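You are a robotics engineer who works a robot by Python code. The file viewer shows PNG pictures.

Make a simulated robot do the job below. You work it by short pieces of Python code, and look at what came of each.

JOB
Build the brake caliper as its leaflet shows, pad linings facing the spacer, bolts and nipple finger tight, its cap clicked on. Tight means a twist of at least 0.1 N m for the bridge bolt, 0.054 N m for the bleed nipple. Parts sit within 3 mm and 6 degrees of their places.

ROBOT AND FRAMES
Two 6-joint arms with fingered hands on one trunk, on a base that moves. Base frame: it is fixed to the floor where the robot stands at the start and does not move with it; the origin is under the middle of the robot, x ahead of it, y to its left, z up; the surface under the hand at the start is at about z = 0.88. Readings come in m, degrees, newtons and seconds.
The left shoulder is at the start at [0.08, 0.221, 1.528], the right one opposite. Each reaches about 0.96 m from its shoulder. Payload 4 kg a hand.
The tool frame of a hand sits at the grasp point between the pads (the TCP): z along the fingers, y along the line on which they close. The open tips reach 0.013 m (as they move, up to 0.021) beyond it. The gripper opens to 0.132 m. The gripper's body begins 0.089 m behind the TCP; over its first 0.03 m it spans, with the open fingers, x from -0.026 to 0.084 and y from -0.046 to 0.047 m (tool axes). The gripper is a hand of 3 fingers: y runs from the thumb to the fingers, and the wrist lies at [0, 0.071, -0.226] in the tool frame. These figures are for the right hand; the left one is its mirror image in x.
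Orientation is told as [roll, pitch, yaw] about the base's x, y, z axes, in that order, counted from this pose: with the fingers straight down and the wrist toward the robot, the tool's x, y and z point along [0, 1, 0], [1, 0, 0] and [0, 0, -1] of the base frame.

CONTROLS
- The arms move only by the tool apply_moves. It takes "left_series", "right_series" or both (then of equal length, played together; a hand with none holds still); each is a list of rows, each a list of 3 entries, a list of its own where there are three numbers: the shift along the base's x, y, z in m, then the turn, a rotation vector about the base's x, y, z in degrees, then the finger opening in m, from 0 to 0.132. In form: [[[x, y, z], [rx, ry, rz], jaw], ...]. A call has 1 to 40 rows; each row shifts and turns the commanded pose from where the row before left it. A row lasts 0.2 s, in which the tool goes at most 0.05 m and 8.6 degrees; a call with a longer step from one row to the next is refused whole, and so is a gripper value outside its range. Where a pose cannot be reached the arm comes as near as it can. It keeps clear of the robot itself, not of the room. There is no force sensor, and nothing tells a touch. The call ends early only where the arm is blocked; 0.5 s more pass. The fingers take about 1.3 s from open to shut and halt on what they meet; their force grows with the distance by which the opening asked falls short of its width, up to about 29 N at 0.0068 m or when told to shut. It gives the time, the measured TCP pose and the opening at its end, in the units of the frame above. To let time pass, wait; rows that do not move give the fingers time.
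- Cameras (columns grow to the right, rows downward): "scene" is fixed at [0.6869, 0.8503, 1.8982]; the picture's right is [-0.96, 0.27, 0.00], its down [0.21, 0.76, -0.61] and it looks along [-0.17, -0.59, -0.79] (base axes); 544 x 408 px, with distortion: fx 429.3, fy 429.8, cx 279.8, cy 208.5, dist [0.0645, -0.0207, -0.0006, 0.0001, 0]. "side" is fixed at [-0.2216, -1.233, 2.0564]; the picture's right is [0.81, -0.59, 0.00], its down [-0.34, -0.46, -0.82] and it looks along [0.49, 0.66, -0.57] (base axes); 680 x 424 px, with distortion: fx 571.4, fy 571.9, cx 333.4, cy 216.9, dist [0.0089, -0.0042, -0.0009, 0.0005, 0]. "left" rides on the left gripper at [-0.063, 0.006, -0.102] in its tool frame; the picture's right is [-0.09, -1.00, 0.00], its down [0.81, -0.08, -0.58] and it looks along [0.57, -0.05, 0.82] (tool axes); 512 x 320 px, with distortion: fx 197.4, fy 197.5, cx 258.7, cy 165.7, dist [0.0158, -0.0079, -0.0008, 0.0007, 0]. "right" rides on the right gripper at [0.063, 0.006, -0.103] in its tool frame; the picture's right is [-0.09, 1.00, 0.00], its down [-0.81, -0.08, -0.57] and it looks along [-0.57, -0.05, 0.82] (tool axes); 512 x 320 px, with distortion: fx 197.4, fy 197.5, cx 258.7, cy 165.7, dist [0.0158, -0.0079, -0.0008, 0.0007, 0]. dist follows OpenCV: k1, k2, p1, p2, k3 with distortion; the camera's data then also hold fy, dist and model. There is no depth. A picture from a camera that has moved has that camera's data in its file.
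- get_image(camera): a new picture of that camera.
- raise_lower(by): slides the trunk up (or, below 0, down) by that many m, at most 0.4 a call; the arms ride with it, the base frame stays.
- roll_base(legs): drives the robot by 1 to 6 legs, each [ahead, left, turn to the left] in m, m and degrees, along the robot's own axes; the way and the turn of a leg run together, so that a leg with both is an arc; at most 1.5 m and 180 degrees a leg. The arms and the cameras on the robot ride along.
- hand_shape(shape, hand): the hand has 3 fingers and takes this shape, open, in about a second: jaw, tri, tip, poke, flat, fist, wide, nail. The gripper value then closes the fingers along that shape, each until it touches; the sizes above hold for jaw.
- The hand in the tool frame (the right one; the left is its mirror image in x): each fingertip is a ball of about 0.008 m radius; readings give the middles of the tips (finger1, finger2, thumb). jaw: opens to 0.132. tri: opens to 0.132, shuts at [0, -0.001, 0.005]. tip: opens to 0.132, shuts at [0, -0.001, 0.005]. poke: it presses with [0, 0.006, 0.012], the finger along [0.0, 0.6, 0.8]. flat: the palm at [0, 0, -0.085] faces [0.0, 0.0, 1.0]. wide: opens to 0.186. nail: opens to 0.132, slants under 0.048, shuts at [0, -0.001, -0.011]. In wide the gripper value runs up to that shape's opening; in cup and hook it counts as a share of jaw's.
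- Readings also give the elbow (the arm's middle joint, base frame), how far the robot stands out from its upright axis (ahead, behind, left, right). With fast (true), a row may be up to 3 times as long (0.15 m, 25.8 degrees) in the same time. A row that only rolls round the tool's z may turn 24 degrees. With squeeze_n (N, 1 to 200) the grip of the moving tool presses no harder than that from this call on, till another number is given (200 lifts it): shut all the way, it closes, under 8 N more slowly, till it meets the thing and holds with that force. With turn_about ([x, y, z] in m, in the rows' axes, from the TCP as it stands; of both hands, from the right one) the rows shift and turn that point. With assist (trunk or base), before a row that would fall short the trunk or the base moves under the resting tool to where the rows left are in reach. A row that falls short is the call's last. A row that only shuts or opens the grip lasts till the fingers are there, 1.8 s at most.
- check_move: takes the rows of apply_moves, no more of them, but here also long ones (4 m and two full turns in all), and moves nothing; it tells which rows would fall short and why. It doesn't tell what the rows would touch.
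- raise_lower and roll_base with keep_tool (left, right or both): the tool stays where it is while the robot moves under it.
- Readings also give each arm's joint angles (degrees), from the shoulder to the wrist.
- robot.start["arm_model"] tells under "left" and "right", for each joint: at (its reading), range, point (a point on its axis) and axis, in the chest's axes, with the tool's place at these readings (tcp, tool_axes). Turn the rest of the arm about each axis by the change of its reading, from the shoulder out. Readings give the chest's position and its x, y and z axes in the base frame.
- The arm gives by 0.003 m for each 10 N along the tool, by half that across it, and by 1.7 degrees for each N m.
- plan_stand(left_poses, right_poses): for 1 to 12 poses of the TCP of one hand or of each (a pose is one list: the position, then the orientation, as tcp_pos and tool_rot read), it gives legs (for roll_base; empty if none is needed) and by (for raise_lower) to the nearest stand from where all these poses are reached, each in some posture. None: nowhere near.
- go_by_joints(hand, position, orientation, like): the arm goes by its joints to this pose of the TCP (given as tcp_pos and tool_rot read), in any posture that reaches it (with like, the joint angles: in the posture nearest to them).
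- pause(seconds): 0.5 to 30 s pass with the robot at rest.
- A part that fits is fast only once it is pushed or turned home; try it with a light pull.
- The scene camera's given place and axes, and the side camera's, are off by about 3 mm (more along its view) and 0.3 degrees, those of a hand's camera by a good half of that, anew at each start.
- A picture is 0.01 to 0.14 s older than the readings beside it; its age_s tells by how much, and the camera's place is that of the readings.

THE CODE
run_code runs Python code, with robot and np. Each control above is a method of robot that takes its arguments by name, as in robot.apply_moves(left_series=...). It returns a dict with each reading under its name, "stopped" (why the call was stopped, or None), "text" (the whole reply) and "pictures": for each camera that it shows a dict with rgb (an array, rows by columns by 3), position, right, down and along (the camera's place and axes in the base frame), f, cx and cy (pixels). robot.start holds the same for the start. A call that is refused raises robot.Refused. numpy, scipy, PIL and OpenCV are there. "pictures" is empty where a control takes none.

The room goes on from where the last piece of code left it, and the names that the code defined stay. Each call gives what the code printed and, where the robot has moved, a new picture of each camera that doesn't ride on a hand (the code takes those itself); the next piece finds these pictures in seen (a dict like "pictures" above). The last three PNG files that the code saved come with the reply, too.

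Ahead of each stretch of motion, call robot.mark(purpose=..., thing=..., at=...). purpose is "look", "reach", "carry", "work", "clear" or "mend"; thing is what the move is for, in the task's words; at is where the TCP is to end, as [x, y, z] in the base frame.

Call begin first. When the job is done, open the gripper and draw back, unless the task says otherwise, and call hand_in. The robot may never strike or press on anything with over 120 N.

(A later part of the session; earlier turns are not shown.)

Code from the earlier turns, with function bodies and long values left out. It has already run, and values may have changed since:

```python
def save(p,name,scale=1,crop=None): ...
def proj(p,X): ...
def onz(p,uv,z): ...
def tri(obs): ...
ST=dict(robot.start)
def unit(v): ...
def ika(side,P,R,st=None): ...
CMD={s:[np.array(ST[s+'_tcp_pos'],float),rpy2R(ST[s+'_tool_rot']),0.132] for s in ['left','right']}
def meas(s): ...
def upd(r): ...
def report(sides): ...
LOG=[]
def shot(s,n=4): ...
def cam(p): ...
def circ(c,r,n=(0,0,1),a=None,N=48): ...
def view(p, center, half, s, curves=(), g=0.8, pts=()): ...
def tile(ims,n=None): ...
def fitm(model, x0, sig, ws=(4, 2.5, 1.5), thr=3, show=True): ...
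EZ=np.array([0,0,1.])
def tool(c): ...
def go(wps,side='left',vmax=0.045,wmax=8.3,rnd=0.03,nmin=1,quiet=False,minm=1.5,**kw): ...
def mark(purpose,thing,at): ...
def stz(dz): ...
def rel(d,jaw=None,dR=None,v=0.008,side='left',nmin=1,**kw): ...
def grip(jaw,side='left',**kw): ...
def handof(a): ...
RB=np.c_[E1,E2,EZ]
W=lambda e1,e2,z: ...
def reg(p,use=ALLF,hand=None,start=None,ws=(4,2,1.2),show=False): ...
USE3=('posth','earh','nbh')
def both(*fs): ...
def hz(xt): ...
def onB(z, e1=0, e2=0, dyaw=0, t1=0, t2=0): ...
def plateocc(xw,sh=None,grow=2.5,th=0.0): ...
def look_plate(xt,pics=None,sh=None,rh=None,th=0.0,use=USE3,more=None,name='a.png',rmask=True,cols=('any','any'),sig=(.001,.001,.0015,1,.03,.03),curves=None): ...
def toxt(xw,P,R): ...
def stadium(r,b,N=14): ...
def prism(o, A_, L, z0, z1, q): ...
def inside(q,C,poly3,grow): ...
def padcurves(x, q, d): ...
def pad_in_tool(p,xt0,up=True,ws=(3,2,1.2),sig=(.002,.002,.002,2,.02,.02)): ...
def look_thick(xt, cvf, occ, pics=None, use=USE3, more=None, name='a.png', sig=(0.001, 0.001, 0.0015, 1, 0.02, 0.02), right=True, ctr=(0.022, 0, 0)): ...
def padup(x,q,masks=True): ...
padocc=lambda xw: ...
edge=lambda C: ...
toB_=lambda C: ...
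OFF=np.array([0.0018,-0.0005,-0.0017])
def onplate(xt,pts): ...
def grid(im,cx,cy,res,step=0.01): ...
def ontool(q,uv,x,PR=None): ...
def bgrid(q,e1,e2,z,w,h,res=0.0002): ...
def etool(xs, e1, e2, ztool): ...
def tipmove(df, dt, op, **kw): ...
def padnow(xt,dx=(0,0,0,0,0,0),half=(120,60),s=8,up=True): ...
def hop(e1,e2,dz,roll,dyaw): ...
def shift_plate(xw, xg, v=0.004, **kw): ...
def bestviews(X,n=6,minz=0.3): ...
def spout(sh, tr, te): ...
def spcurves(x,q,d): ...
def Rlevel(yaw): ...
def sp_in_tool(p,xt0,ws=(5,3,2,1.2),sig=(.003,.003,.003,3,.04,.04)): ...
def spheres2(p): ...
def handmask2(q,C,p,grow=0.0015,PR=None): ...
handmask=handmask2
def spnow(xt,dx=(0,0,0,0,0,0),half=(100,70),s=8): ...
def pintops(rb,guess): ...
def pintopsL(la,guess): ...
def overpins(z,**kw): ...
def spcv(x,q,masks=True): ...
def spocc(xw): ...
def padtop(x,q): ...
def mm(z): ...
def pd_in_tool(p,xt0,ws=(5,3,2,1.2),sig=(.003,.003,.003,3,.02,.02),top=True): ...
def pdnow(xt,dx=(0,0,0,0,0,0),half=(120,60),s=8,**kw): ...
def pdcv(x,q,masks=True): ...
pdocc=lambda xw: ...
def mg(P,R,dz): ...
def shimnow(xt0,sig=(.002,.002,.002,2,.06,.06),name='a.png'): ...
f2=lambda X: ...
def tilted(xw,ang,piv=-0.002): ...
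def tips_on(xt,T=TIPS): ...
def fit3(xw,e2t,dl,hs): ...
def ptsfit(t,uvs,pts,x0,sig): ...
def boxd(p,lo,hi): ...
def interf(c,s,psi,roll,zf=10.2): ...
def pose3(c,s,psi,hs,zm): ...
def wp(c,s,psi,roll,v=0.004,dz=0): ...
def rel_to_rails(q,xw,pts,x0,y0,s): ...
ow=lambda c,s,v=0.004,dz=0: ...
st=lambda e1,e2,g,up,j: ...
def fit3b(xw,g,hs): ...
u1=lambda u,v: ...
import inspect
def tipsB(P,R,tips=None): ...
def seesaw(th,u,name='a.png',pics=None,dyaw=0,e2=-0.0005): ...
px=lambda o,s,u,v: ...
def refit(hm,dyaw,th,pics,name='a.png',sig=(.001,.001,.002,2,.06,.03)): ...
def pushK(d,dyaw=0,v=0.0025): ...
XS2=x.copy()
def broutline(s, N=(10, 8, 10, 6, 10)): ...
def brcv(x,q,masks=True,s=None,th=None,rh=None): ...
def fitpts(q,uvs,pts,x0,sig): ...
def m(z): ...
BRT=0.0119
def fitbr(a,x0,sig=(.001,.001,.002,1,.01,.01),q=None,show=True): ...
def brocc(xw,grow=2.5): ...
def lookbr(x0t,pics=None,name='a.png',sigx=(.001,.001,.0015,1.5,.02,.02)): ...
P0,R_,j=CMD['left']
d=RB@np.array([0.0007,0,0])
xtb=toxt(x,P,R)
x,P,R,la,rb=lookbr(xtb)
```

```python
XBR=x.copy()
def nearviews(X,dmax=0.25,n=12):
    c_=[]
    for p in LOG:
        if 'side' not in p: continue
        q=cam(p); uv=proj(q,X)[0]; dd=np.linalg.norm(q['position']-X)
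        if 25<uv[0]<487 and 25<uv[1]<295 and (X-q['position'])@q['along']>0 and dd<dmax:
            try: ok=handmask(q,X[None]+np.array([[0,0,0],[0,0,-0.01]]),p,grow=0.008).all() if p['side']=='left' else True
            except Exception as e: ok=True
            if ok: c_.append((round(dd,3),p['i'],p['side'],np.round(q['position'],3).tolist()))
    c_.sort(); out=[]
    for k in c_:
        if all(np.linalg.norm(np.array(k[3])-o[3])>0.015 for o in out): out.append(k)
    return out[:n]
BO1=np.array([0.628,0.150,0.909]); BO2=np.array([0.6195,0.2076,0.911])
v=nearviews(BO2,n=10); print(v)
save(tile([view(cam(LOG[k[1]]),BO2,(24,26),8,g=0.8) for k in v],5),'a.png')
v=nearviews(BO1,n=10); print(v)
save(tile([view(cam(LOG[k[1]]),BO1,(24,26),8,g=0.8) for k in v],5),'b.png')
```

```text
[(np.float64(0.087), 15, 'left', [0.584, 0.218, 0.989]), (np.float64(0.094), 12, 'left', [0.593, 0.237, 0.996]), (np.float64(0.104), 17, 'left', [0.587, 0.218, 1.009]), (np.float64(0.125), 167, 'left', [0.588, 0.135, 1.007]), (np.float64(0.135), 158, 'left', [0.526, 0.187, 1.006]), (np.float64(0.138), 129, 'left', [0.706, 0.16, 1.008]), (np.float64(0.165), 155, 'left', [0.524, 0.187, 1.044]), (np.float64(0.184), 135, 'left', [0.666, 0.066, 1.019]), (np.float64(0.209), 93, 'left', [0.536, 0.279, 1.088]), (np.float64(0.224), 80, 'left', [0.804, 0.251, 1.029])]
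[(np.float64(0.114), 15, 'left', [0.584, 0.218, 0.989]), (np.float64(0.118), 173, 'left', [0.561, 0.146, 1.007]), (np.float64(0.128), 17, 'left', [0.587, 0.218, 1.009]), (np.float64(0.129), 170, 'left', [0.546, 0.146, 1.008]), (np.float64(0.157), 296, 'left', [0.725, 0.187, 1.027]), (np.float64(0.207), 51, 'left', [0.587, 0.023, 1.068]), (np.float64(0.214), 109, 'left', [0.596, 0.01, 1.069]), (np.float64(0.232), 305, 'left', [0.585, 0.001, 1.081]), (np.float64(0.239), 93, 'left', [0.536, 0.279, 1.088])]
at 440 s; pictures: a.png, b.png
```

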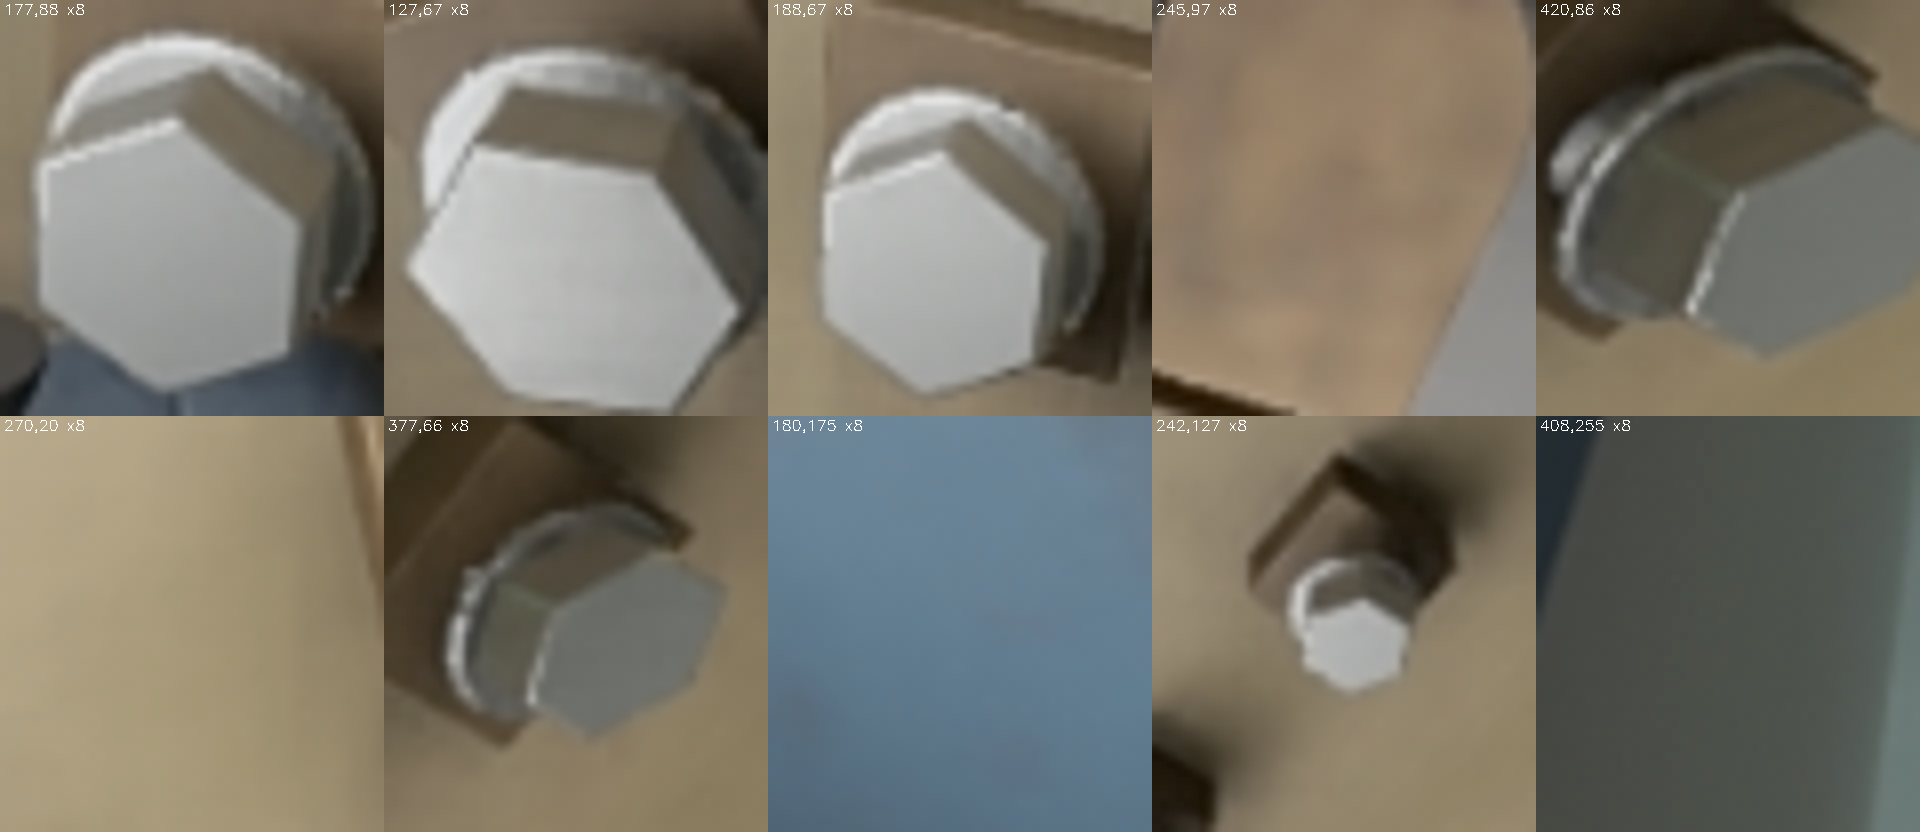

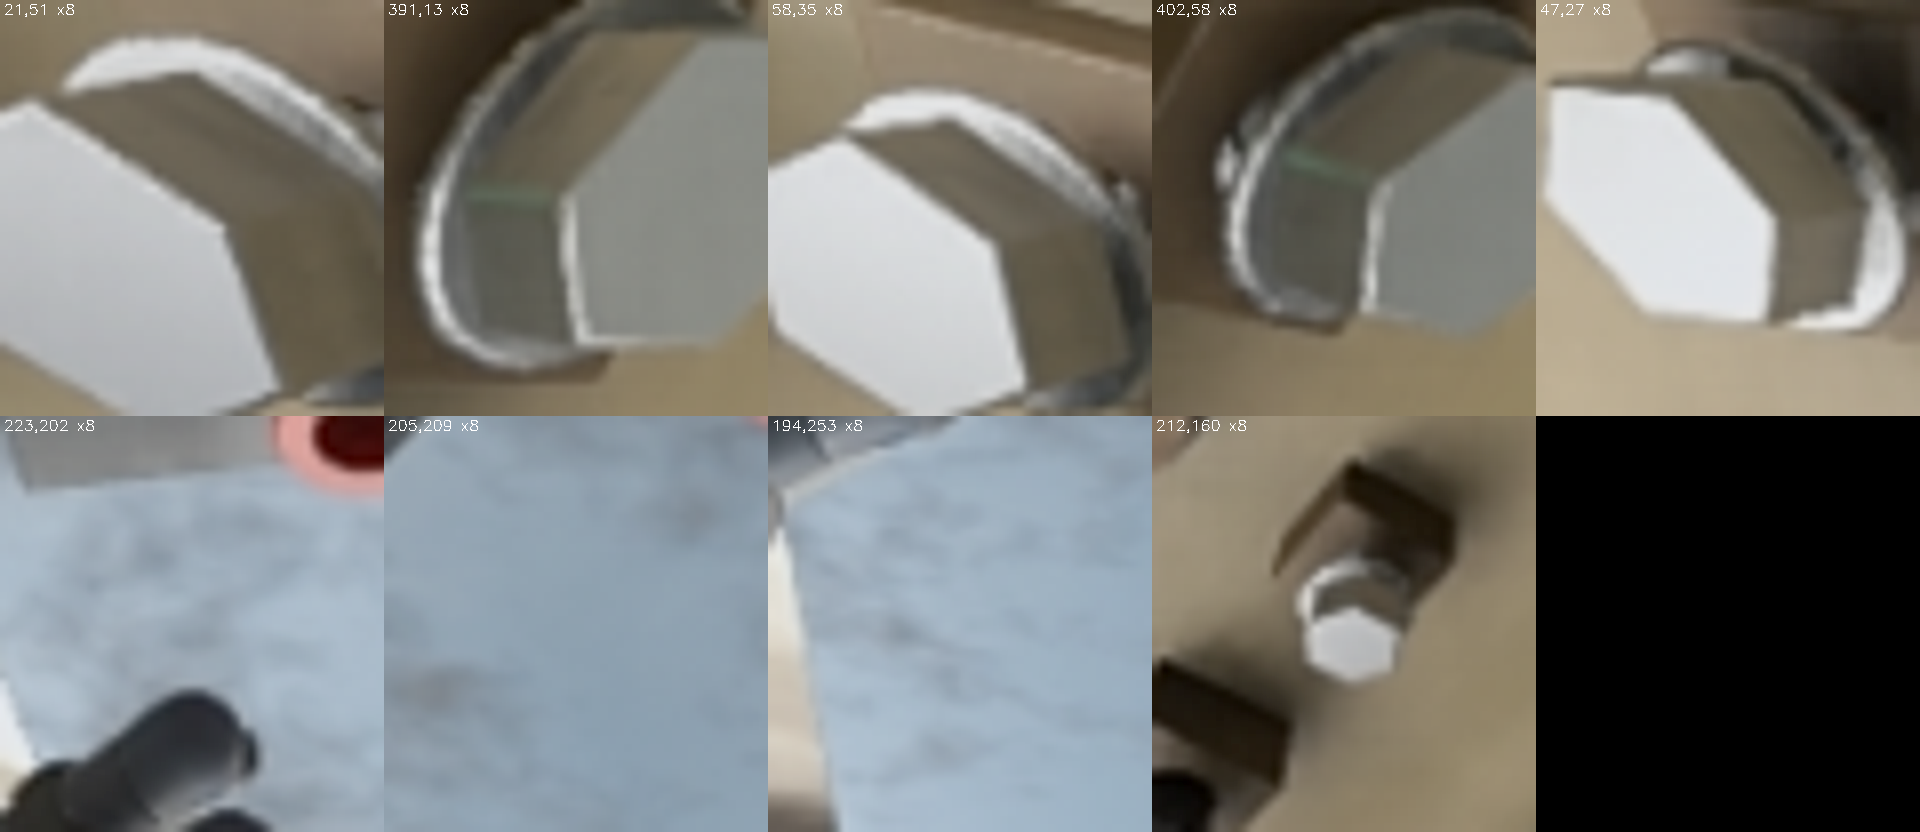

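```python
def hexv(c,Rr,ang,n=EZ):
    n=unit(n); u=unit(np.array([1.,0,0])-n*n[0]); w=np.cross(n,u); t=np.radians(ang+60*np.arange(6)); return c+Rr*(np.outer(np.cos(t),u)+np.outer(np.sin(t),w))
def hexcv(c,Rr,ang,n=EZ,N=6):
    V=hexv(c,Rr,ang,n); f=np.linspace(0.15,0.85,N)[:,None]; return [V[i]+(V[(i+1)%6]-V[i])*f for i in range(6)]
def facing(q,C,c,n=EZ):
    m_=C.mean(0); nr=m_-c; nr=nr-n*(nr@n); return nr@(q['position']-m_)>0.15*np.linalg.norm(nr)*np.linalg.norm(q['position']-m_)
c15,c12,c17,c158,c155=[cam(LOG[i]) for i in (15,12,17,158,155)]
# corner pixels of bolt 2's top face
o15=[(178,118),(300,222),(290,350),(163,392),(39,297),(41,167)]; o17=[(945,152),(1046,245),(1036,358),(925,394),(824,318),(826,194)]
for u,v in zip(o15,o17):
    pass
ctr15=px((177,88),8,*np.mean(o15,0)); ctr12=px((127,67),8,572-384,284); ctr158=px((420,86),8,1815-1536,240); ctr155=px((377,66),8,630-384,650-416); ctr17=px((188,67),8,*(np.mean(o17,0)-[768,0]))
t=tri([(c15,ctr15),(c12,ctr12),(c17,ctr17),(c158,ctr158),(c155,ctr155)]); print(t); T2=t[0]
V=np.array([onz(c15,px((177,88),8,*u),T2[2])[0] for u in o15]); d=V-V.mean(0); print(np.linalg.norm(d,axis=1),np.degrees(np.arctan2(d[:,1],d[:,0]))%60)
```

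```text
(array([0.6211, 0.2077, 0.9159]), [array([-0.3,  2.1]), array([ 0.8, -0.6]), array([ 1.2, -2. ]), array([-0.3,  1.2]), array([-0.2,  0.4])])
[0.0072 0.0069 0.0071 0.0072 0.007  0.007 ] [8.1474 8.2598 9.5383 8.8002 6.8613 9.4713]
at 440 s; pictures: none, as the robot has not moved
```

```python
def boltcv(q,c,n,ang,Rr,hh,rf,tf):
    n=unit(n); o=[]
    for C in hexcv(c,Rr,ang,n): o.append((C,False,np.ones(len(C),bool)))
    for C in hexcv(c-n*hh,Rr,ang,n): o.append((C,False,np.full(len(C),facing(q,C,c-n*hh,n))))
    C=circ(c-n*(hh+tf),rf,n,N=32); v=q['position']-c; v=unit(v-n*(v@n)); o.append((C,True,(C-(c-n*(hh+tf)))@v>0.1*rf))
    return o
def fitbolt_multi(qs,c0,ang0,g0,sg,name):
    mk=[[k[2] for k in boltcv(q,c0,EZ,ang0,*g0)] for q in qs]
    def m(z):
        out=[]
        for i,q in enumerate(qs):
            c=z[:3]+z[10+3*i:13+3*i]
            out+=[(q,C,'any',cl,k) for (C,cl,_),k in zip(boltcv(q,c,[z[3],z[4],1],z[5],*z[6:10]),mk[i])]
        return out
    z,E=fitm(m,np.r_[c0,0,0,ang0,g0,np.zeros(3*len(qs))],np.r_[.002,.002,.002,.03,.03,5,sg,[.0008]*3*len(qs)],ws=(4,3,2,1.2),show=False); M=m(z)
    print('top',z[:3],'tilt',z[3:5],'ang',z[5],'R,h,rf,tf',z[6:10]*1e3)
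    save(tile([view(q,z[:3]-[0,0,0.004],(32,32),6,[np.vstack([k[1][k[4]] for k in M if k[0] is q])],g=0.8) for q in qs],5),name); return z
z2=fitbolt_multi([c15,c12,c17,c158,c155],T2,8.5,[0.0071,0.0065,0.0085,0.0012],[.0005,.001,.001,.0005],'a.png')
c173,c170,c296,c93=[cam(LOG[i]) for i in (173,170,296,93)]
t=tri([(c296,px((47,27),8,1660-1536,203)),(c93,px((212,160),8,1352-1152,646-416)),(c17,px((58,35),8,878-768,284))]); print(t)
V=np.array([onz(c296,px((47,27),8,u-1536,v),t[0][2])[0] for u,v in[(1552,87),(1670,98),(1775,218),(1768,323),(1648,311),(1546,204)]]); d=V-V.mean(0); an=np.degrees(np.arctan2(d[:,1],d[:,0]))%60; print(np.linalg.norm(d,axis=1),an)
z1=fitbolt_multi([c15,c173,c17,c170,c296],t[0],np.median(an),z2[6:10],[.0002,.0003,.0003,.0002],'b.png')
```

```text
top [0.6218 0.2074 0.9132] tilt [-0.0046 -0.0262] ang 9.013892702174136 R,h,rf,tf [ 7.4393  9.4887  9.0002 -1.0724]
(array([0.6292, 0.1514, 0.9161]), [array([0. , 0.3]), array([0.3, 1.1]), array([ 2.9, -2.2])])
[0.0072 0.0071 0.0071 0.0073 0.0071 0.0073] [ 9.3744  9.9418 10.3721 12.0777  8.0624 11.7825]
top [0.6291 0.1513 0.9162] tilt [-0.0014 -0.0078] ang 8.469099050140315 R,h,rf,tf [ 7.1735 12.3609  8.2233 -3.5691]
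at 440 s; pictures: a.png, b.png
```

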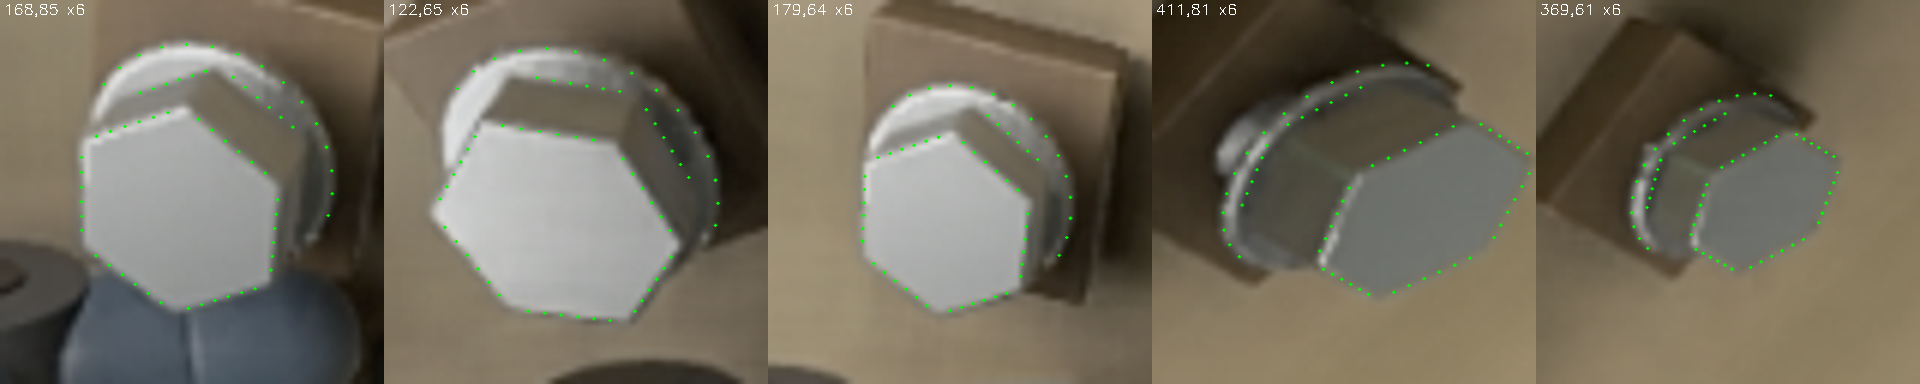

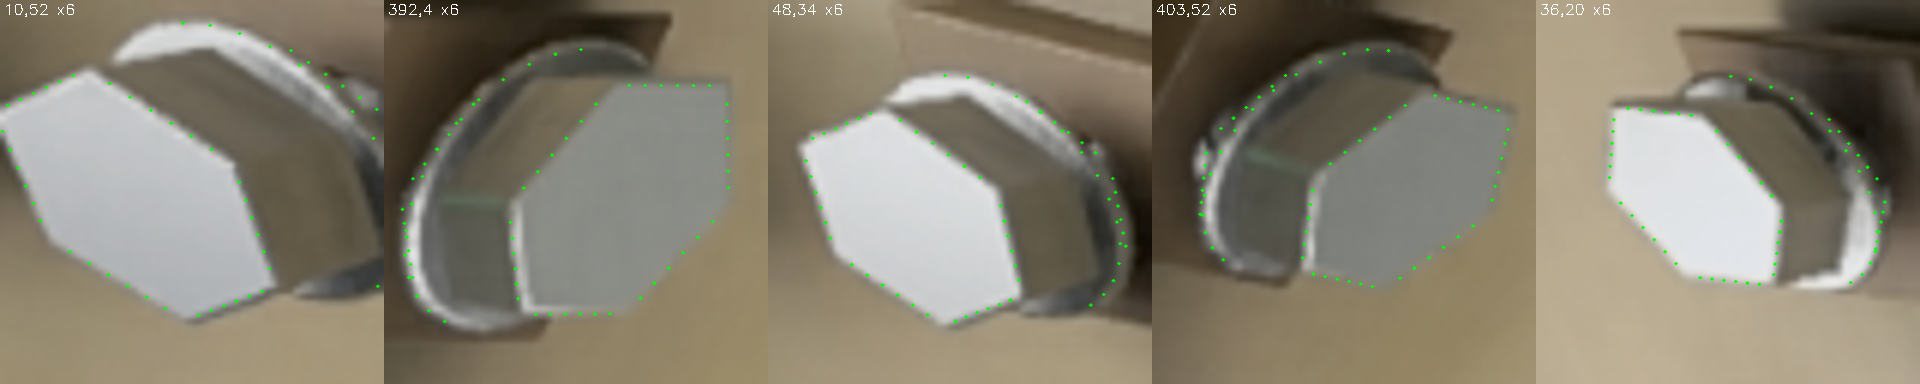

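```python
Pr,Rr_=meas('right'); print('right tips',[np.round(Pr+Rr_@np.array(t),3) for t in ST['right_fingertips']], ST['right_shape'], ST['right_opening'])
def sector(P,dz,m=2.5):
    ok=[y for y in range(-260,0,2) if (lambda r: r and r[0]>m and r[1][6]<60)(mg(P,Rlevel(y),dz))]
    return (ok[0],ok[-1],len(ok)) if ok else None
for nm,P in (('bolt+',W(0.039,0.038,0.06)),('bolt-',W(0.039,-0.038,0.06)),('nipple',W(-0.044,0,0.02)),('ear+',W(-0.002,0.062,0.02)),('ear-',W(-0.002,-0.062,0.02))):
    print(nm,np.round(P,3),[(dz,sector(P,dz)) for dz in (0,0.06,0.118)])
sc,sd=seen['scene'],seen['side']
save(sc,'a.png',5,crop=(80,20,320,220)); save(sd,'b.png',5,crop=(260,160,540,340))
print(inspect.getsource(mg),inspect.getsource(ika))
```

```text
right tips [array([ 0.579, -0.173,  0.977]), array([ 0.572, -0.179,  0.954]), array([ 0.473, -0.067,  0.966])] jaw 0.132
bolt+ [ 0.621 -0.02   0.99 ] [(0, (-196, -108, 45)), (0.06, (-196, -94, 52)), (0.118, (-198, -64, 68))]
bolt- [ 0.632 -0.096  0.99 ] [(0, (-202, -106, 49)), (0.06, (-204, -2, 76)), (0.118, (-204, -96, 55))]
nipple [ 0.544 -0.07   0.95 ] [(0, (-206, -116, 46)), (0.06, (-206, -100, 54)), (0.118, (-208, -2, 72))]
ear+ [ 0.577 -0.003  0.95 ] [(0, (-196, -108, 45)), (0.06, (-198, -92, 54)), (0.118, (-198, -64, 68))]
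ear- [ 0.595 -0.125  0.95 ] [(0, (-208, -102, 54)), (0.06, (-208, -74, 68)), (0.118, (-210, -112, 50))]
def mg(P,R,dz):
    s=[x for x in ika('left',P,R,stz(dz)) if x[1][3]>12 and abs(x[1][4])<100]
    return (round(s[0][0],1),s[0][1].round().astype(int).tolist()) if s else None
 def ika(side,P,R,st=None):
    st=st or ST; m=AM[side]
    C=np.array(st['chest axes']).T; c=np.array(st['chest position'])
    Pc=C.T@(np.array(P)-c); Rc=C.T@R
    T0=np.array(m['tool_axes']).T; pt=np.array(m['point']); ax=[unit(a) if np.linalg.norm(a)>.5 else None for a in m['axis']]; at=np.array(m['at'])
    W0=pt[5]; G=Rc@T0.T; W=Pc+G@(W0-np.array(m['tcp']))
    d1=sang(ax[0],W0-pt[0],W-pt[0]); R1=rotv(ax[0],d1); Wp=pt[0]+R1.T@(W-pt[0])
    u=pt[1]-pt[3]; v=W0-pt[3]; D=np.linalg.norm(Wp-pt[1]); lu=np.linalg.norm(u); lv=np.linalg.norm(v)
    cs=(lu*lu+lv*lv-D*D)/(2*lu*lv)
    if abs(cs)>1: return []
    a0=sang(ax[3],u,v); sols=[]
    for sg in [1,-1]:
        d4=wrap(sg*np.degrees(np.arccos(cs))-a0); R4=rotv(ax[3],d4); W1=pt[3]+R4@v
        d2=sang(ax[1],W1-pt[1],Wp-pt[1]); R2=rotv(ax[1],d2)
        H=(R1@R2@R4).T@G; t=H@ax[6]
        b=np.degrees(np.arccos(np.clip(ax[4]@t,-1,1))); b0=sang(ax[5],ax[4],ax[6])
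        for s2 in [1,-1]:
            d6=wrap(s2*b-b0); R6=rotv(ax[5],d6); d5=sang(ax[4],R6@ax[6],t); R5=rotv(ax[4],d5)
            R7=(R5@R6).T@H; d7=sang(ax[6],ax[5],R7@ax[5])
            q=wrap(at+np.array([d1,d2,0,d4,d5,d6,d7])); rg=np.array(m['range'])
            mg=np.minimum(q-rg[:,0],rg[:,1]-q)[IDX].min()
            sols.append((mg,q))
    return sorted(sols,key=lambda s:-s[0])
at 440 s; pictures: a.png, b.png
```

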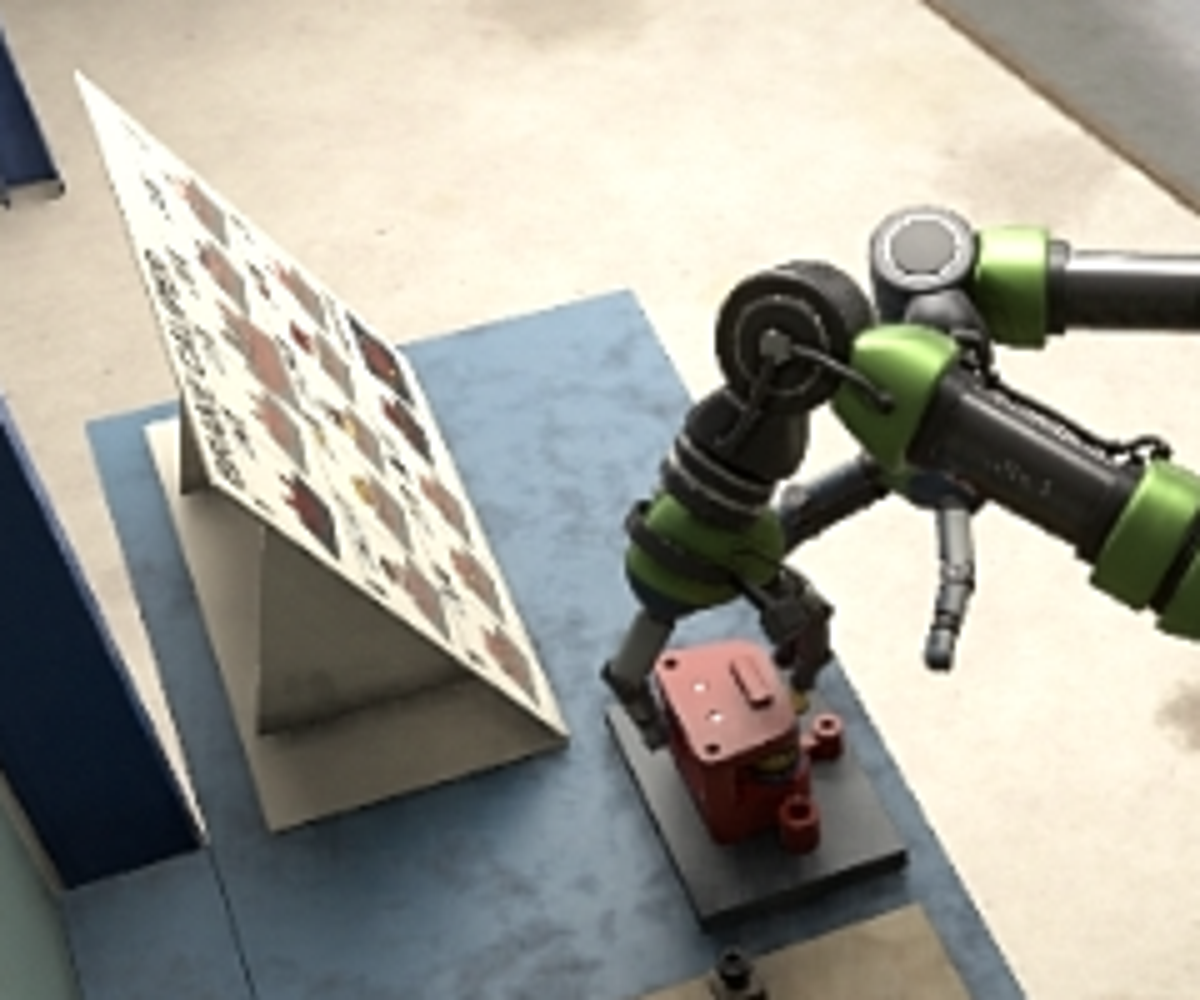

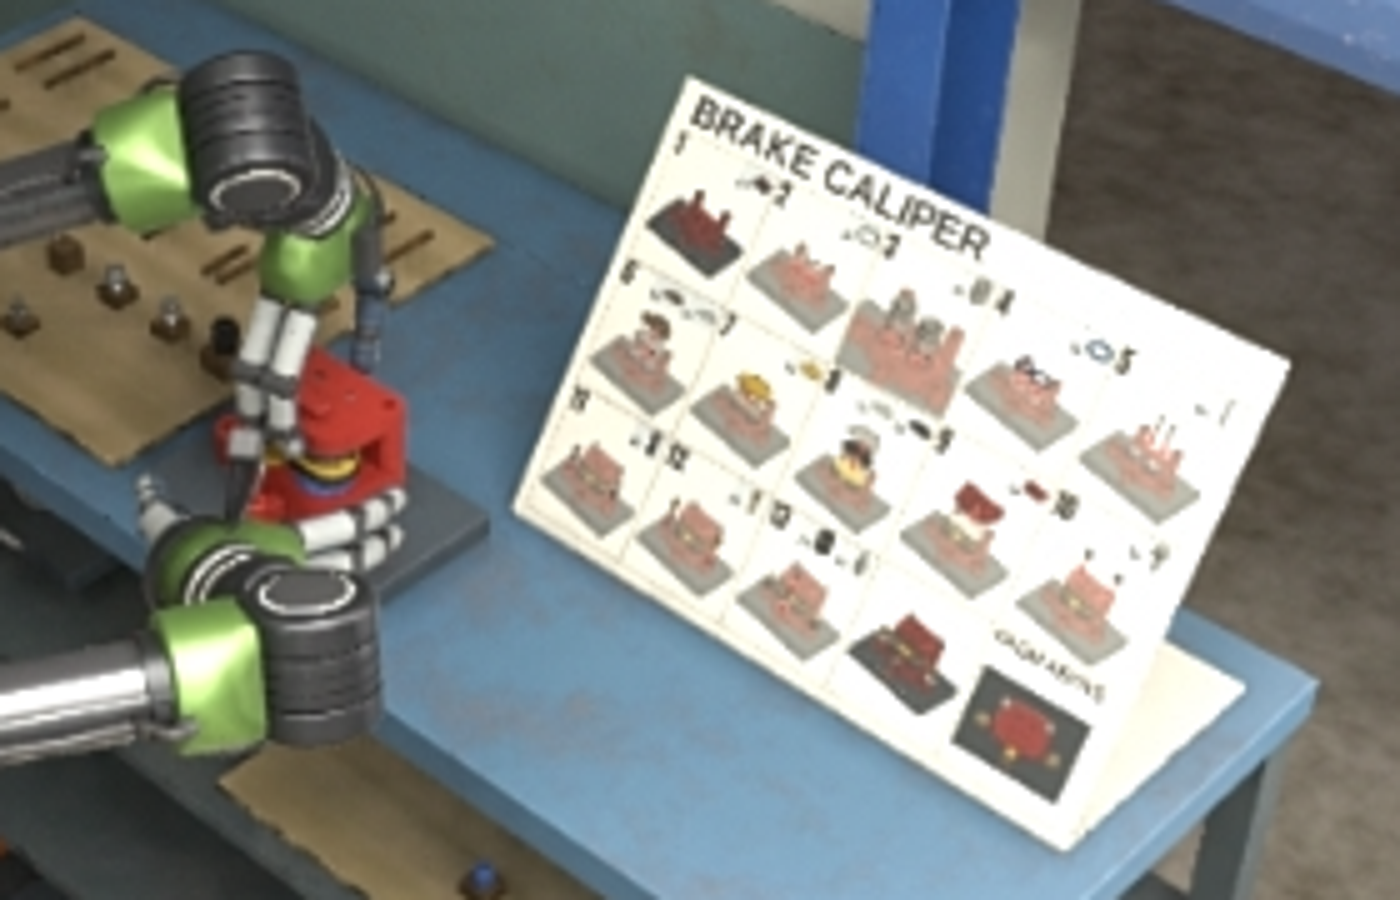

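```python
def table(P,dz,ys): 
    return [(y,)+((r[0],r[1][3],r[1][5],r[1][6]) if r else ()) for y in ys for r in [mg(P,Rlevel(y),dz)]]
for dz in (0.06,0.075,0.09,0.105,0.118):
    print('dz',dz)
    for nm,P in (('bolt+',W(0.039,0.038,0.06)),('bolt-',W(0.039,-0.038,0.06)),('nipple',W(-0.044,0,0.015))):
        print('  ',nm,[tuple(float(v) for v in t) for t in table(P,dz,(-202,-196,-140,-90,-82,-76))])
for dz in (0.06,0.09,0.118):
    s=[x for x in ika('right',*CMD['right'][:2],stz(dz)) if x[1][3]>12]; print('right',dz,s[0][0].round(),s[0][1].round())
print(ST['right_joint angles'])
```

```text
dz 0.06
   bolt+ [(-202.0, -2.7, 90.0, -64.0, -175.0), (-196.0, 4.8, 90.0, -64.0, -167.0), (-140.0, 27.3, 79.0, -88.0, -109.0), (-90.0, 1.2, 63.0, -114.0, -67.0), (-82.0, -2.2, 60.0, -117.0, -59.0), (-76.0, -4.5, 58.0, -119.0, -53.0)]
   bolt- [(-202.0, 5.3, 79.0, -61.0, -167.0), (-196.0, 12.8, 79.0, -62.0, -159.0), (-140.0, 27.9, 65.0, -87.0, -102.0), (-90.0, 6.0, 41.0, -109.0, -56.0), (-82.0, 4.0, 37.0, -111.0, -48.0), (-76.0, 3.0, 33.0, -112.0, -42.0)]
   nipple [(-202.0, 9.9, 91.0, -60.0, -162.0), (-196.0, 17.6, 90.0, -61.0, -154.0), (-140.0, 25.1, 79.0, -90.0, -98.0), (-90.0, -0.4, 64.0, -115.0, -56.0), (-82.0, -3.4, 62.0, -118.0, -49.0), (-76.0, -5.4, 61.0, -120.0, -43.0)]
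dz 0.075
   bolt+ [(-202.0, -2.5, 88.0, -61.0, -174.0), (-196.0, 5.2, 87.0, -62.0, -167.0), (-140.0, 29.2, 77.0, -86.0, -108.0), (-90.0, 3.3, 60.0, -112.0, -65.0), (-82.0, 0.0, 57.0, -115.0, -58.0), (-76.0, -2.1, 55.0, -117.0, -52.0)]
   bolt- [(-202.0, 5.7, 77.0, -59.0, -166.0), (-196.0, 13.4, 76.0, -60.0, -159.0), (-140.0, 30.0, 62.0, -85.0, -100.0), (-90.0, 9.0, 36.0, -106.0, -54.0), (-82.0, 7.6, 31.0, -107.0, -46.0), (-76.0, 7.4, 26.0, -108.0, -40.0)]
   nipple [(-202.0, 10.5, 88.0, -57.0, -162.0), (-196.0, 18.4, 88.0, -59.0, -154.0), (-140.0, 27.1, 77.0, -88.0, -97.0), (-90.0, 1.9, 61.0, -113.0, -55.0), (-82.0, -1.0, 59.0, -116.0, -47.0), (-76.0, -2.9, 57.0, -118.0, -41.0)]
dz 0.09
   bolt+ [(-202.0, -2.3, 85.0, -59.0, -174.0), (-196.0, 5.6, 85.0, -60.0, -166.0), (-140.0, 31.2, 75.0, -84.0, -106.0), (-90.0, 5.5, 57.0, -109.0, -63.0), (-82.0, 2.4, 54.0, -113.0, -56.0), (-76.0, 0.3, 52.0, -115.0, -50.0)]
   bolt- [(-202.0, 6.2, 74.0, -56.0, -166.0), (-196.0, 14.1, 74.0, -58.0, -158.0), (-140.0, 32.0, 59.0, -83.0, -98.0), (-90.0, 12.6, 30.0, -102.0, -52.0), (-82.0, 12.8, 22.0, -102.0, -44.0), (-76.0,)]
   nipple [(-202.0, 11.1, 86.0, -55.0, -161.0), (-196.0, 19.3, 85.0, -56.0, -153.0), (-140.0, 29.1, 74.0, -86.0, -95.0), (-90.0, 4.3, 58.0, -111.0, -53.0), (-82.0, 1.6, 55.0, -113.0, -46.0), (-76.0, -0.2, 54.0, -115.0, -40.0)]
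dz 0.105
   bolt+ [(-202.0, -2.1, 83.0, -56.0, -174.0), (-196.0, 6.0, 83.0, -57.0, -166.0), (-140.0, 33.2, 72.0, -82.0, -105.0), (-90.0, 7.9, 54.0, -107.0, -62.0), (-82.0, 4.9, 50.0, -110.0, -54.0), (-76.0, 3.0, 48.0, -112.0, -49.0)]
   bolt- [(-202.0, 6.7, 72.0, -54.0, -165.0), (-196.0, 14.9, 71.0, -55.0, -157.0), (-140.0, 34.2, 56.0, -81.0, -96.0), (-90.0, 17.9, 20.0, -97.0, -49.0), (-82.0,), (-76.0,)]
   nipple [(-202.0, 11.8, 83.0, -52.0, -160.0), (-196.0, 20.2, 83.0, -54.0, -152.0), (-140.0, 31.2, 71.0, -84.0, -93.0), (-90.0, 7.0, 54.0, -108.0, -51.0), (-82.0, 4.4, 51.0, -111.0, -44.0), (-76.0, 2.7, 50.0, -112.0, -39.0)]
dz 0.118
   bolt+ [(-202.0, -1.9, 81.0, -54.0, -174.0), (-196.0, 6.4, 81.0, -55.0, -166.0), (-140.0, 34.9, 70.0, -80.0, -103.0), (-90.0, 10.1, 50.0, -105.0, -60.0), (-82.0, 7.3, 47.0, -108.0, -53.0), (-76.0, 5.5, 44.0, -109.0, -47.0)]
   bolt- [(-202.0, 7.2, 69.0, -52.0, -165.0), (-196.0, 15.6, 69.0, -53.0, -156.0), (-140.0, 36.2, 53.0, -79.0, -95.0), (-90.0,), (-82.0,), (-76.0,)]
   nipple [(-202.0, 12.4, 81.0, -50.0, -160.0), (-196.0, 21.0, 80.0, -52.0, -151.0), (-140.0, 33.0, 68.0, -82.0, -92.0), (-90.0, 9.4, 50.0, -106.0, -50.0), (-82.0, 7.0, 47.0, -108.0, -43.0), (-76.0, 5.5, 45.0, -110.0, -37.0)]
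right 0.06 15.0 [  19.  -11.    0.   90.   72. -100.   -1.]
right 0.09 17.0 [ 19. -10.   0.  83.  71. -98.  -6.]
right 0.118 18.0 [ 19.  -8.   0.  76.  70. -97. -11.]
[19.8, -13.5, 0.0, 102.5, 73.7, -103.6, 8.5]
at 440 s; pictures: none, as the robot has not moved
```

```python
mark('clear','bridge',CMD['left'][0]+[0,0,0.095])
z0_=ST['chest position'][2]
r=robot.raise_lower(by=0.095,keep_tool='right'); upd(r); print(r['stopped'],ST['chest position'],z0_)
CMD['left'][0]=CMD['left'][0]+[0,0,ST['chest position'][2]-z0_]
report(['left','right'])
```

```text
None [0.0625, -0.0002, 1.5555] 1.4658
left pos [ 0.6056 -0.0602  1.0695] rot [0.4, -0.3, -160.2] err mm [-1.1  2.1  5.8] deg [-0.3  0.2  0.1] open 0.0769 q [-37.3, 20.3, 0.0, 89.3, -32.4, -85.8, -127.2] t 441.7
right pos [ 0.5223 -0.1246  0.9665] rot [69.6, 0.0, -47.2] err mm [ 0.4 -0.4 -2.2] deg [0. 0. 0.] open 0.132 q [19.9, -9.8, 0.0, 83.4, 70.7, -98.9, -6.5] t 441.7
at 442 s; pictures: scene, side
```

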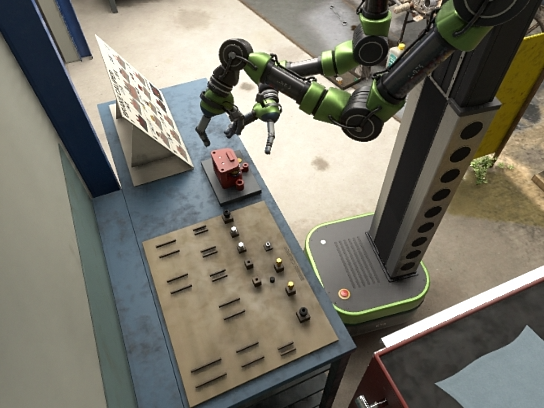

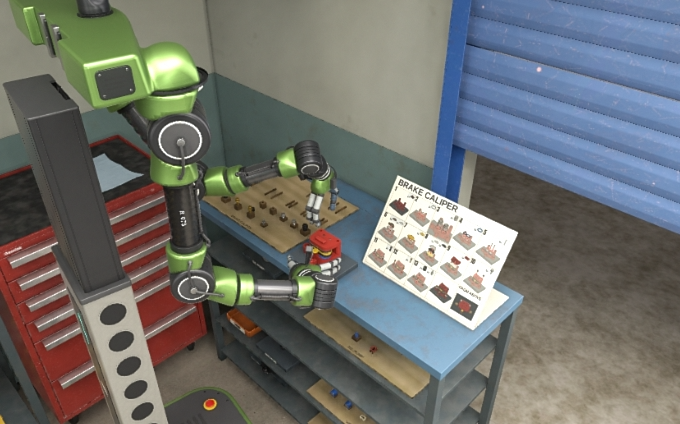

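```python
CMD['left'][0]=CMD['left'][0]+[0,0,0.0053]
BT1=np.array([0.6291,0.1513,0.9155]); Rg=Rlevel(-141.5); YH=0.003
Pg=BT1-Rg@np.array([0,YH,0.0030])+OFF
mark('reach','first bridge bolt',Pg)
go([(Pg+[-0.003,-0.02,0.07],Rg,0.03),(Pg+[0,0,0.02],Rg,0.024,0.02)],rnd=0.03)
a=shot('left',8); q=cam(a)
BG=[0.0074,0.0078,0.0087,0.0012]
def showbolt(q,c,n,ang,h=(60,50),s=8,g=0.8):
    return view(q,c-unit(n)*0.004,h,s,[np.vstack([C[k] for C,cl,k in boltcv(q,c,n,ang,*BG)])],g=g)
save(showbolt(q,BT1,EZ,8.5,h=(90,70),s=8),'a.png')
```

```text
left pos [0.6326 0.1556 0.9379] rot [0.1, -0.3, -141.7] err mm [-0.6  2.9  1.1] deg [-0.3  0.2 -0.2] open 0.0242 q [-14.0, 10.7, 0.0, 80.5, -33.0, -67.9, -121.3] t 444.3
at 444 s; pictures: scene, side, a.png
```

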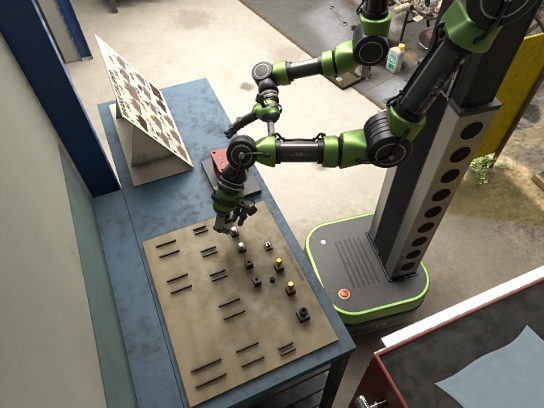

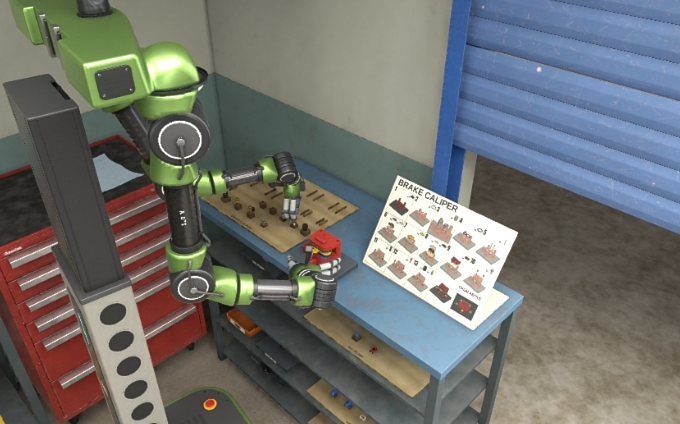

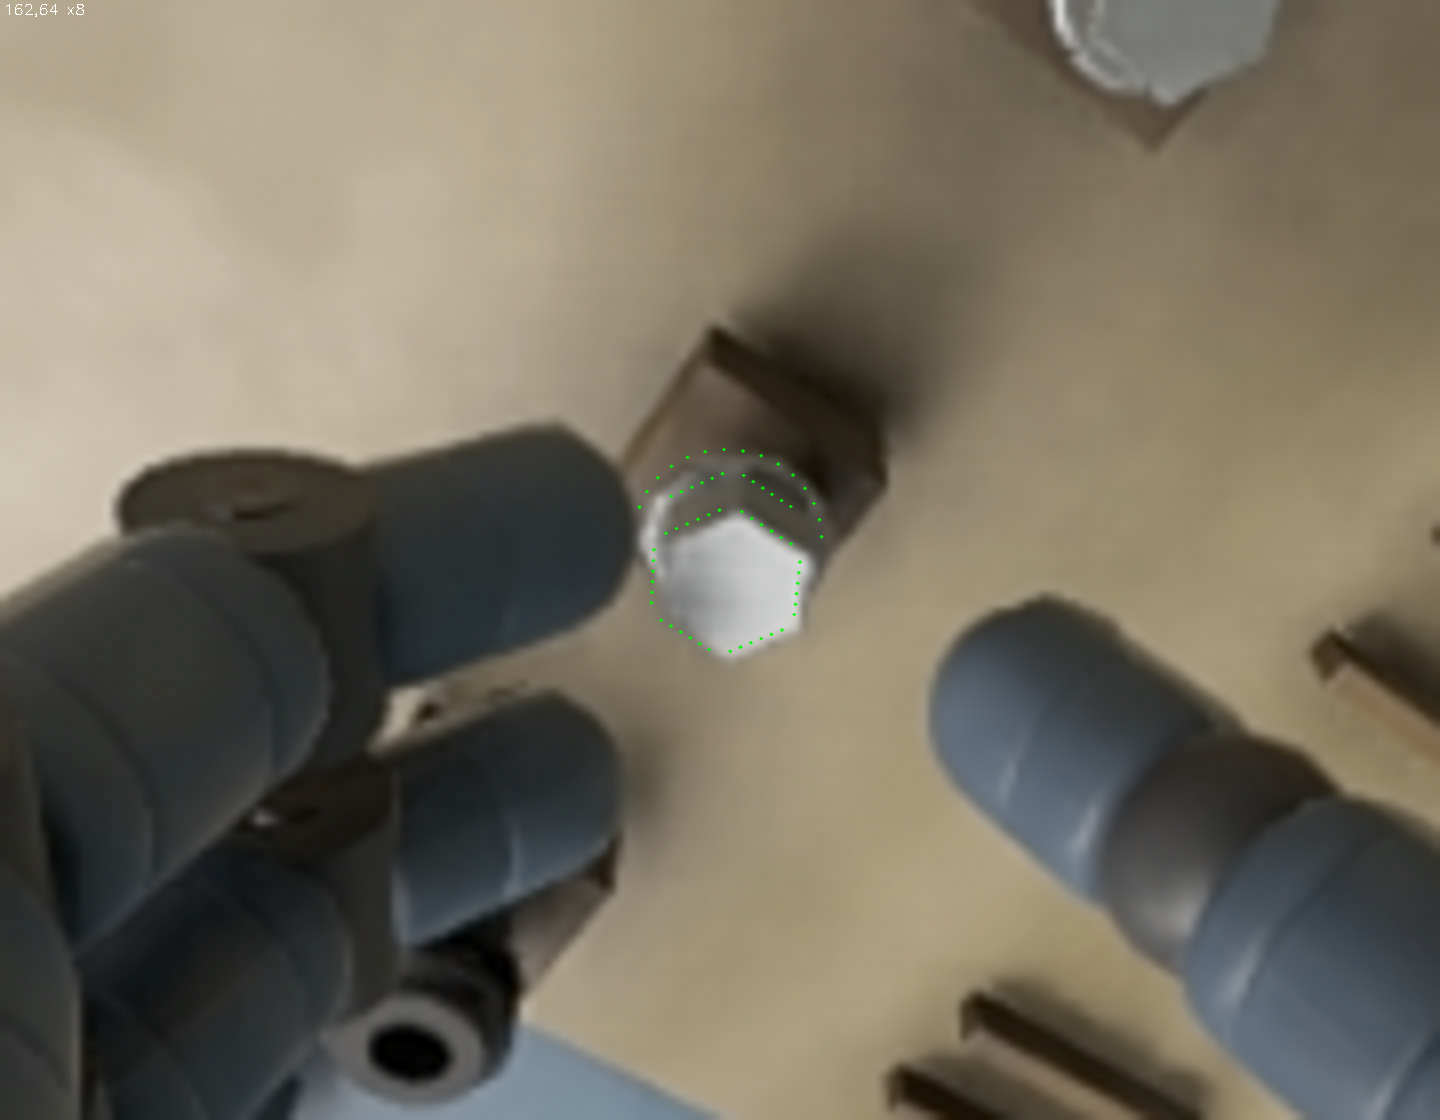

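```python
b=shot('right',8)
RFIX=reg(b,USE3,hand=dict(handof(a),extra=both(brocc(XBR),plateocc(XS2,th=0.03)))); print(RFIX['corr']*1e3)
def fithead(qs,c0,ang0,sig,a=None,n0=EZ,g=None,ws=(4,2.5,1.2),parts=None,PR=None):
    g=g or BG; n0=unit(n0); mk=[]
    for q in qs:
        cv=boltcv(q,c0,n0,ang0,*g)
        mk.append([k&(handmask(q,C,a,grow=0.0005,PR=PR or tool(qs[0])) if a is not None else True)&(i<6 or i==12) for i,(C,cl,k) in enumerate(cv)])
    m=lambda z:[(q,C,'any',cl,k) for q,mq in zip(qs,mk) for (C,cl,_),k in zip(boltcv(q,z[:3],[z[3],z[4],1],z[5],*g),mq)]
    z,E=fitm(m,np.r_[c0,n0[0]/n0[2],n0[1]/n0[2],ang0],sig,ws=ws); return z,m(z)
z,M=fithead([q],BT1,8.5,[.002,.002,.0007,.02,.02,3],a); print(z)
save(tile([view(qq,z[:3]-[0,0,0.008],h,s,[np.vstack([C[k] for C,cl,k in boltcv(qq,z[:3],EZ,z[5],*BG)])]) for qq,h,s in((q,(30,30),14),(RFIX,(18,18),24))]),'a.png')
print(proj(RFIX,z[:3]))
```

```text
[ 0.6423  0.2985 -0.6656  0.8434 -0.1979  0.9783]
n 45 median px 0.17 sd [0.0007 0.0008 0.0023 0.032  0.0402 3.865 ]
[ 0.6302  0.1511  0.9148 -0.0007 -0.062   8.8811]
[[176.1955  47.3095]]
at 444 s; pictures: a.png
```

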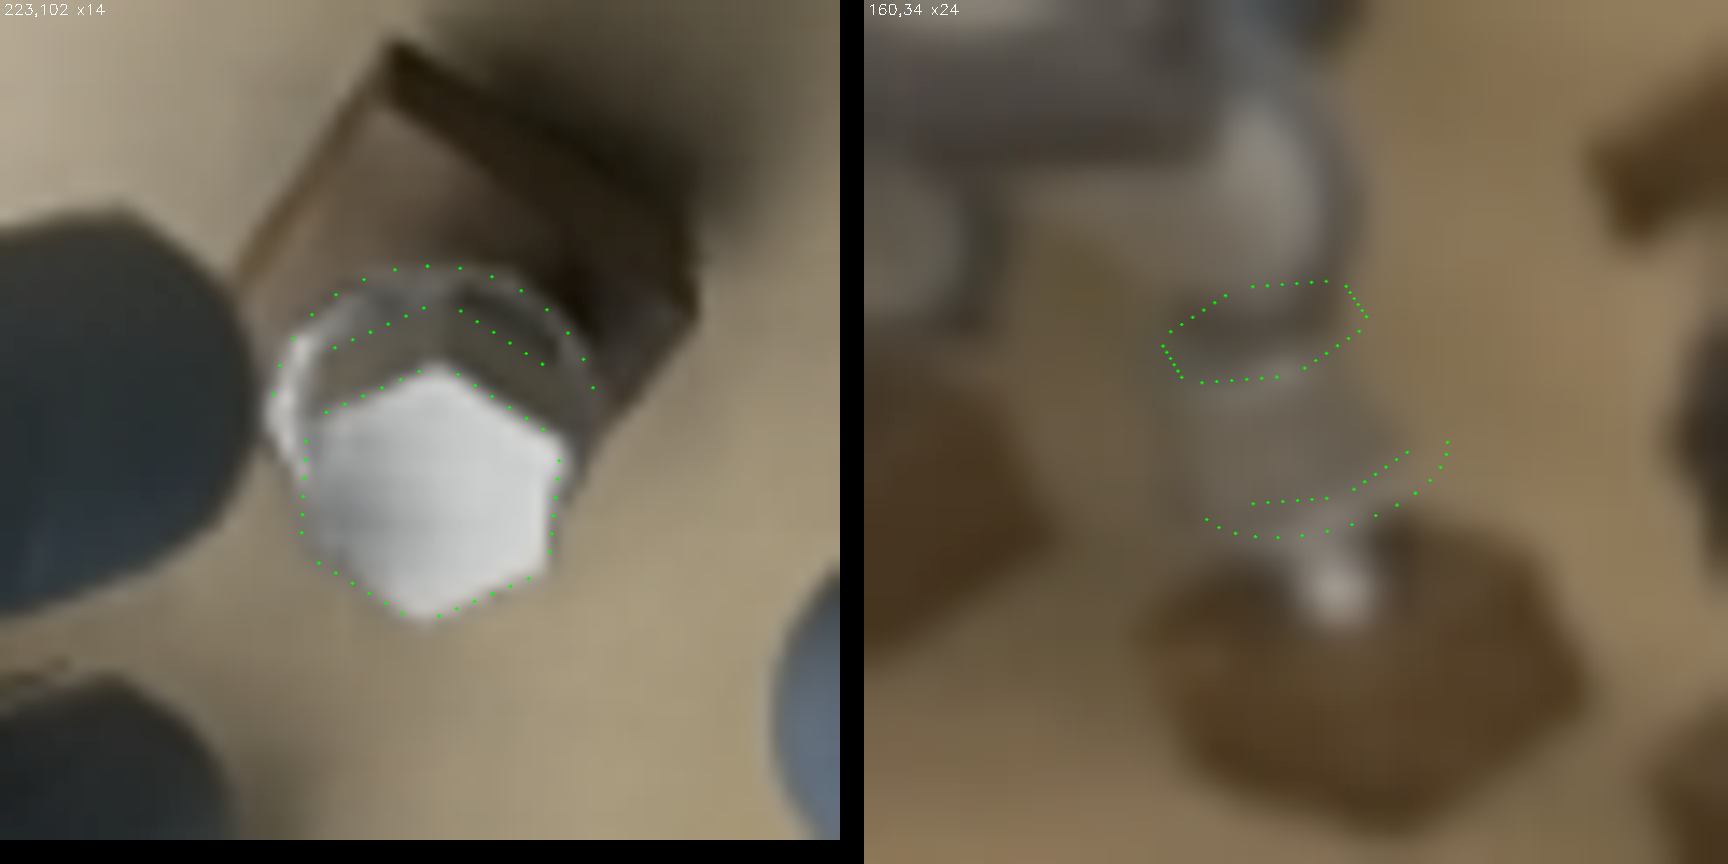

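```python
c=z[:3].copy(); c=onz(q,proj(q,c),0.9152)[0]; P,R=tool(q); print(c,R.T@(c-P))
Pt=c-R@np.array([0,YH,0.0030]); d=Pt-P; print(d)
P0=CMD['left'][0]
go([(P0+d*[1,1,0]+[0,0,-0.008],Rg,0.024,0.008),(P0+d,Rg,0.024,0.008)],rnd=0.003)
a=shot('left',8); q=cam(a); P,R=tool(q)
z,M=fithead([q],c,8.5,[.002,.002,.0005,.02,.02,3],a); print(z,'in tool',R.T@(z[:3]-P))
b=shot('right',8); rb=dict(RFIX,rgb=b['rgb'],f32=b['f32'])
save(tile([view(qq,z[:3]-[0,0,0.004],h,s,[np.vstack([C[k] for C,cl,k in boltcv(qq,z[:3],EZ,z[5],*BG)])]) for qq,h,s in((q,(45,40),11),(rb,(24,22),20))]),'a.png')
```

```text
[0.6301 0.1513 0.9152] [0.0009 0.0044 0.0232]
[-0.0006 -0.0016 -0.0202]
left pos [0.6325 0.1513 0.9184] rot [0.1, -0.3, -141.7] err mm [-0.1  0.2  1.8] deg [-0.3  0.2 -0.2] open 0.0242 q [-14.2, 11.1, 0.0, 76.8, -33.9, -65.3, -119.2] t 445.4
n 51 median px 0.18 sd [0.0007 0.0007 0.0017 0.0315 0.0362 3.2896]
[ 0.6292  0.151   0.9147  0.0066 -0.0489  8.7677] in tool [0.0003 0.0035 0.0042]
at 445 s; pictures: scene, side, a.png
```

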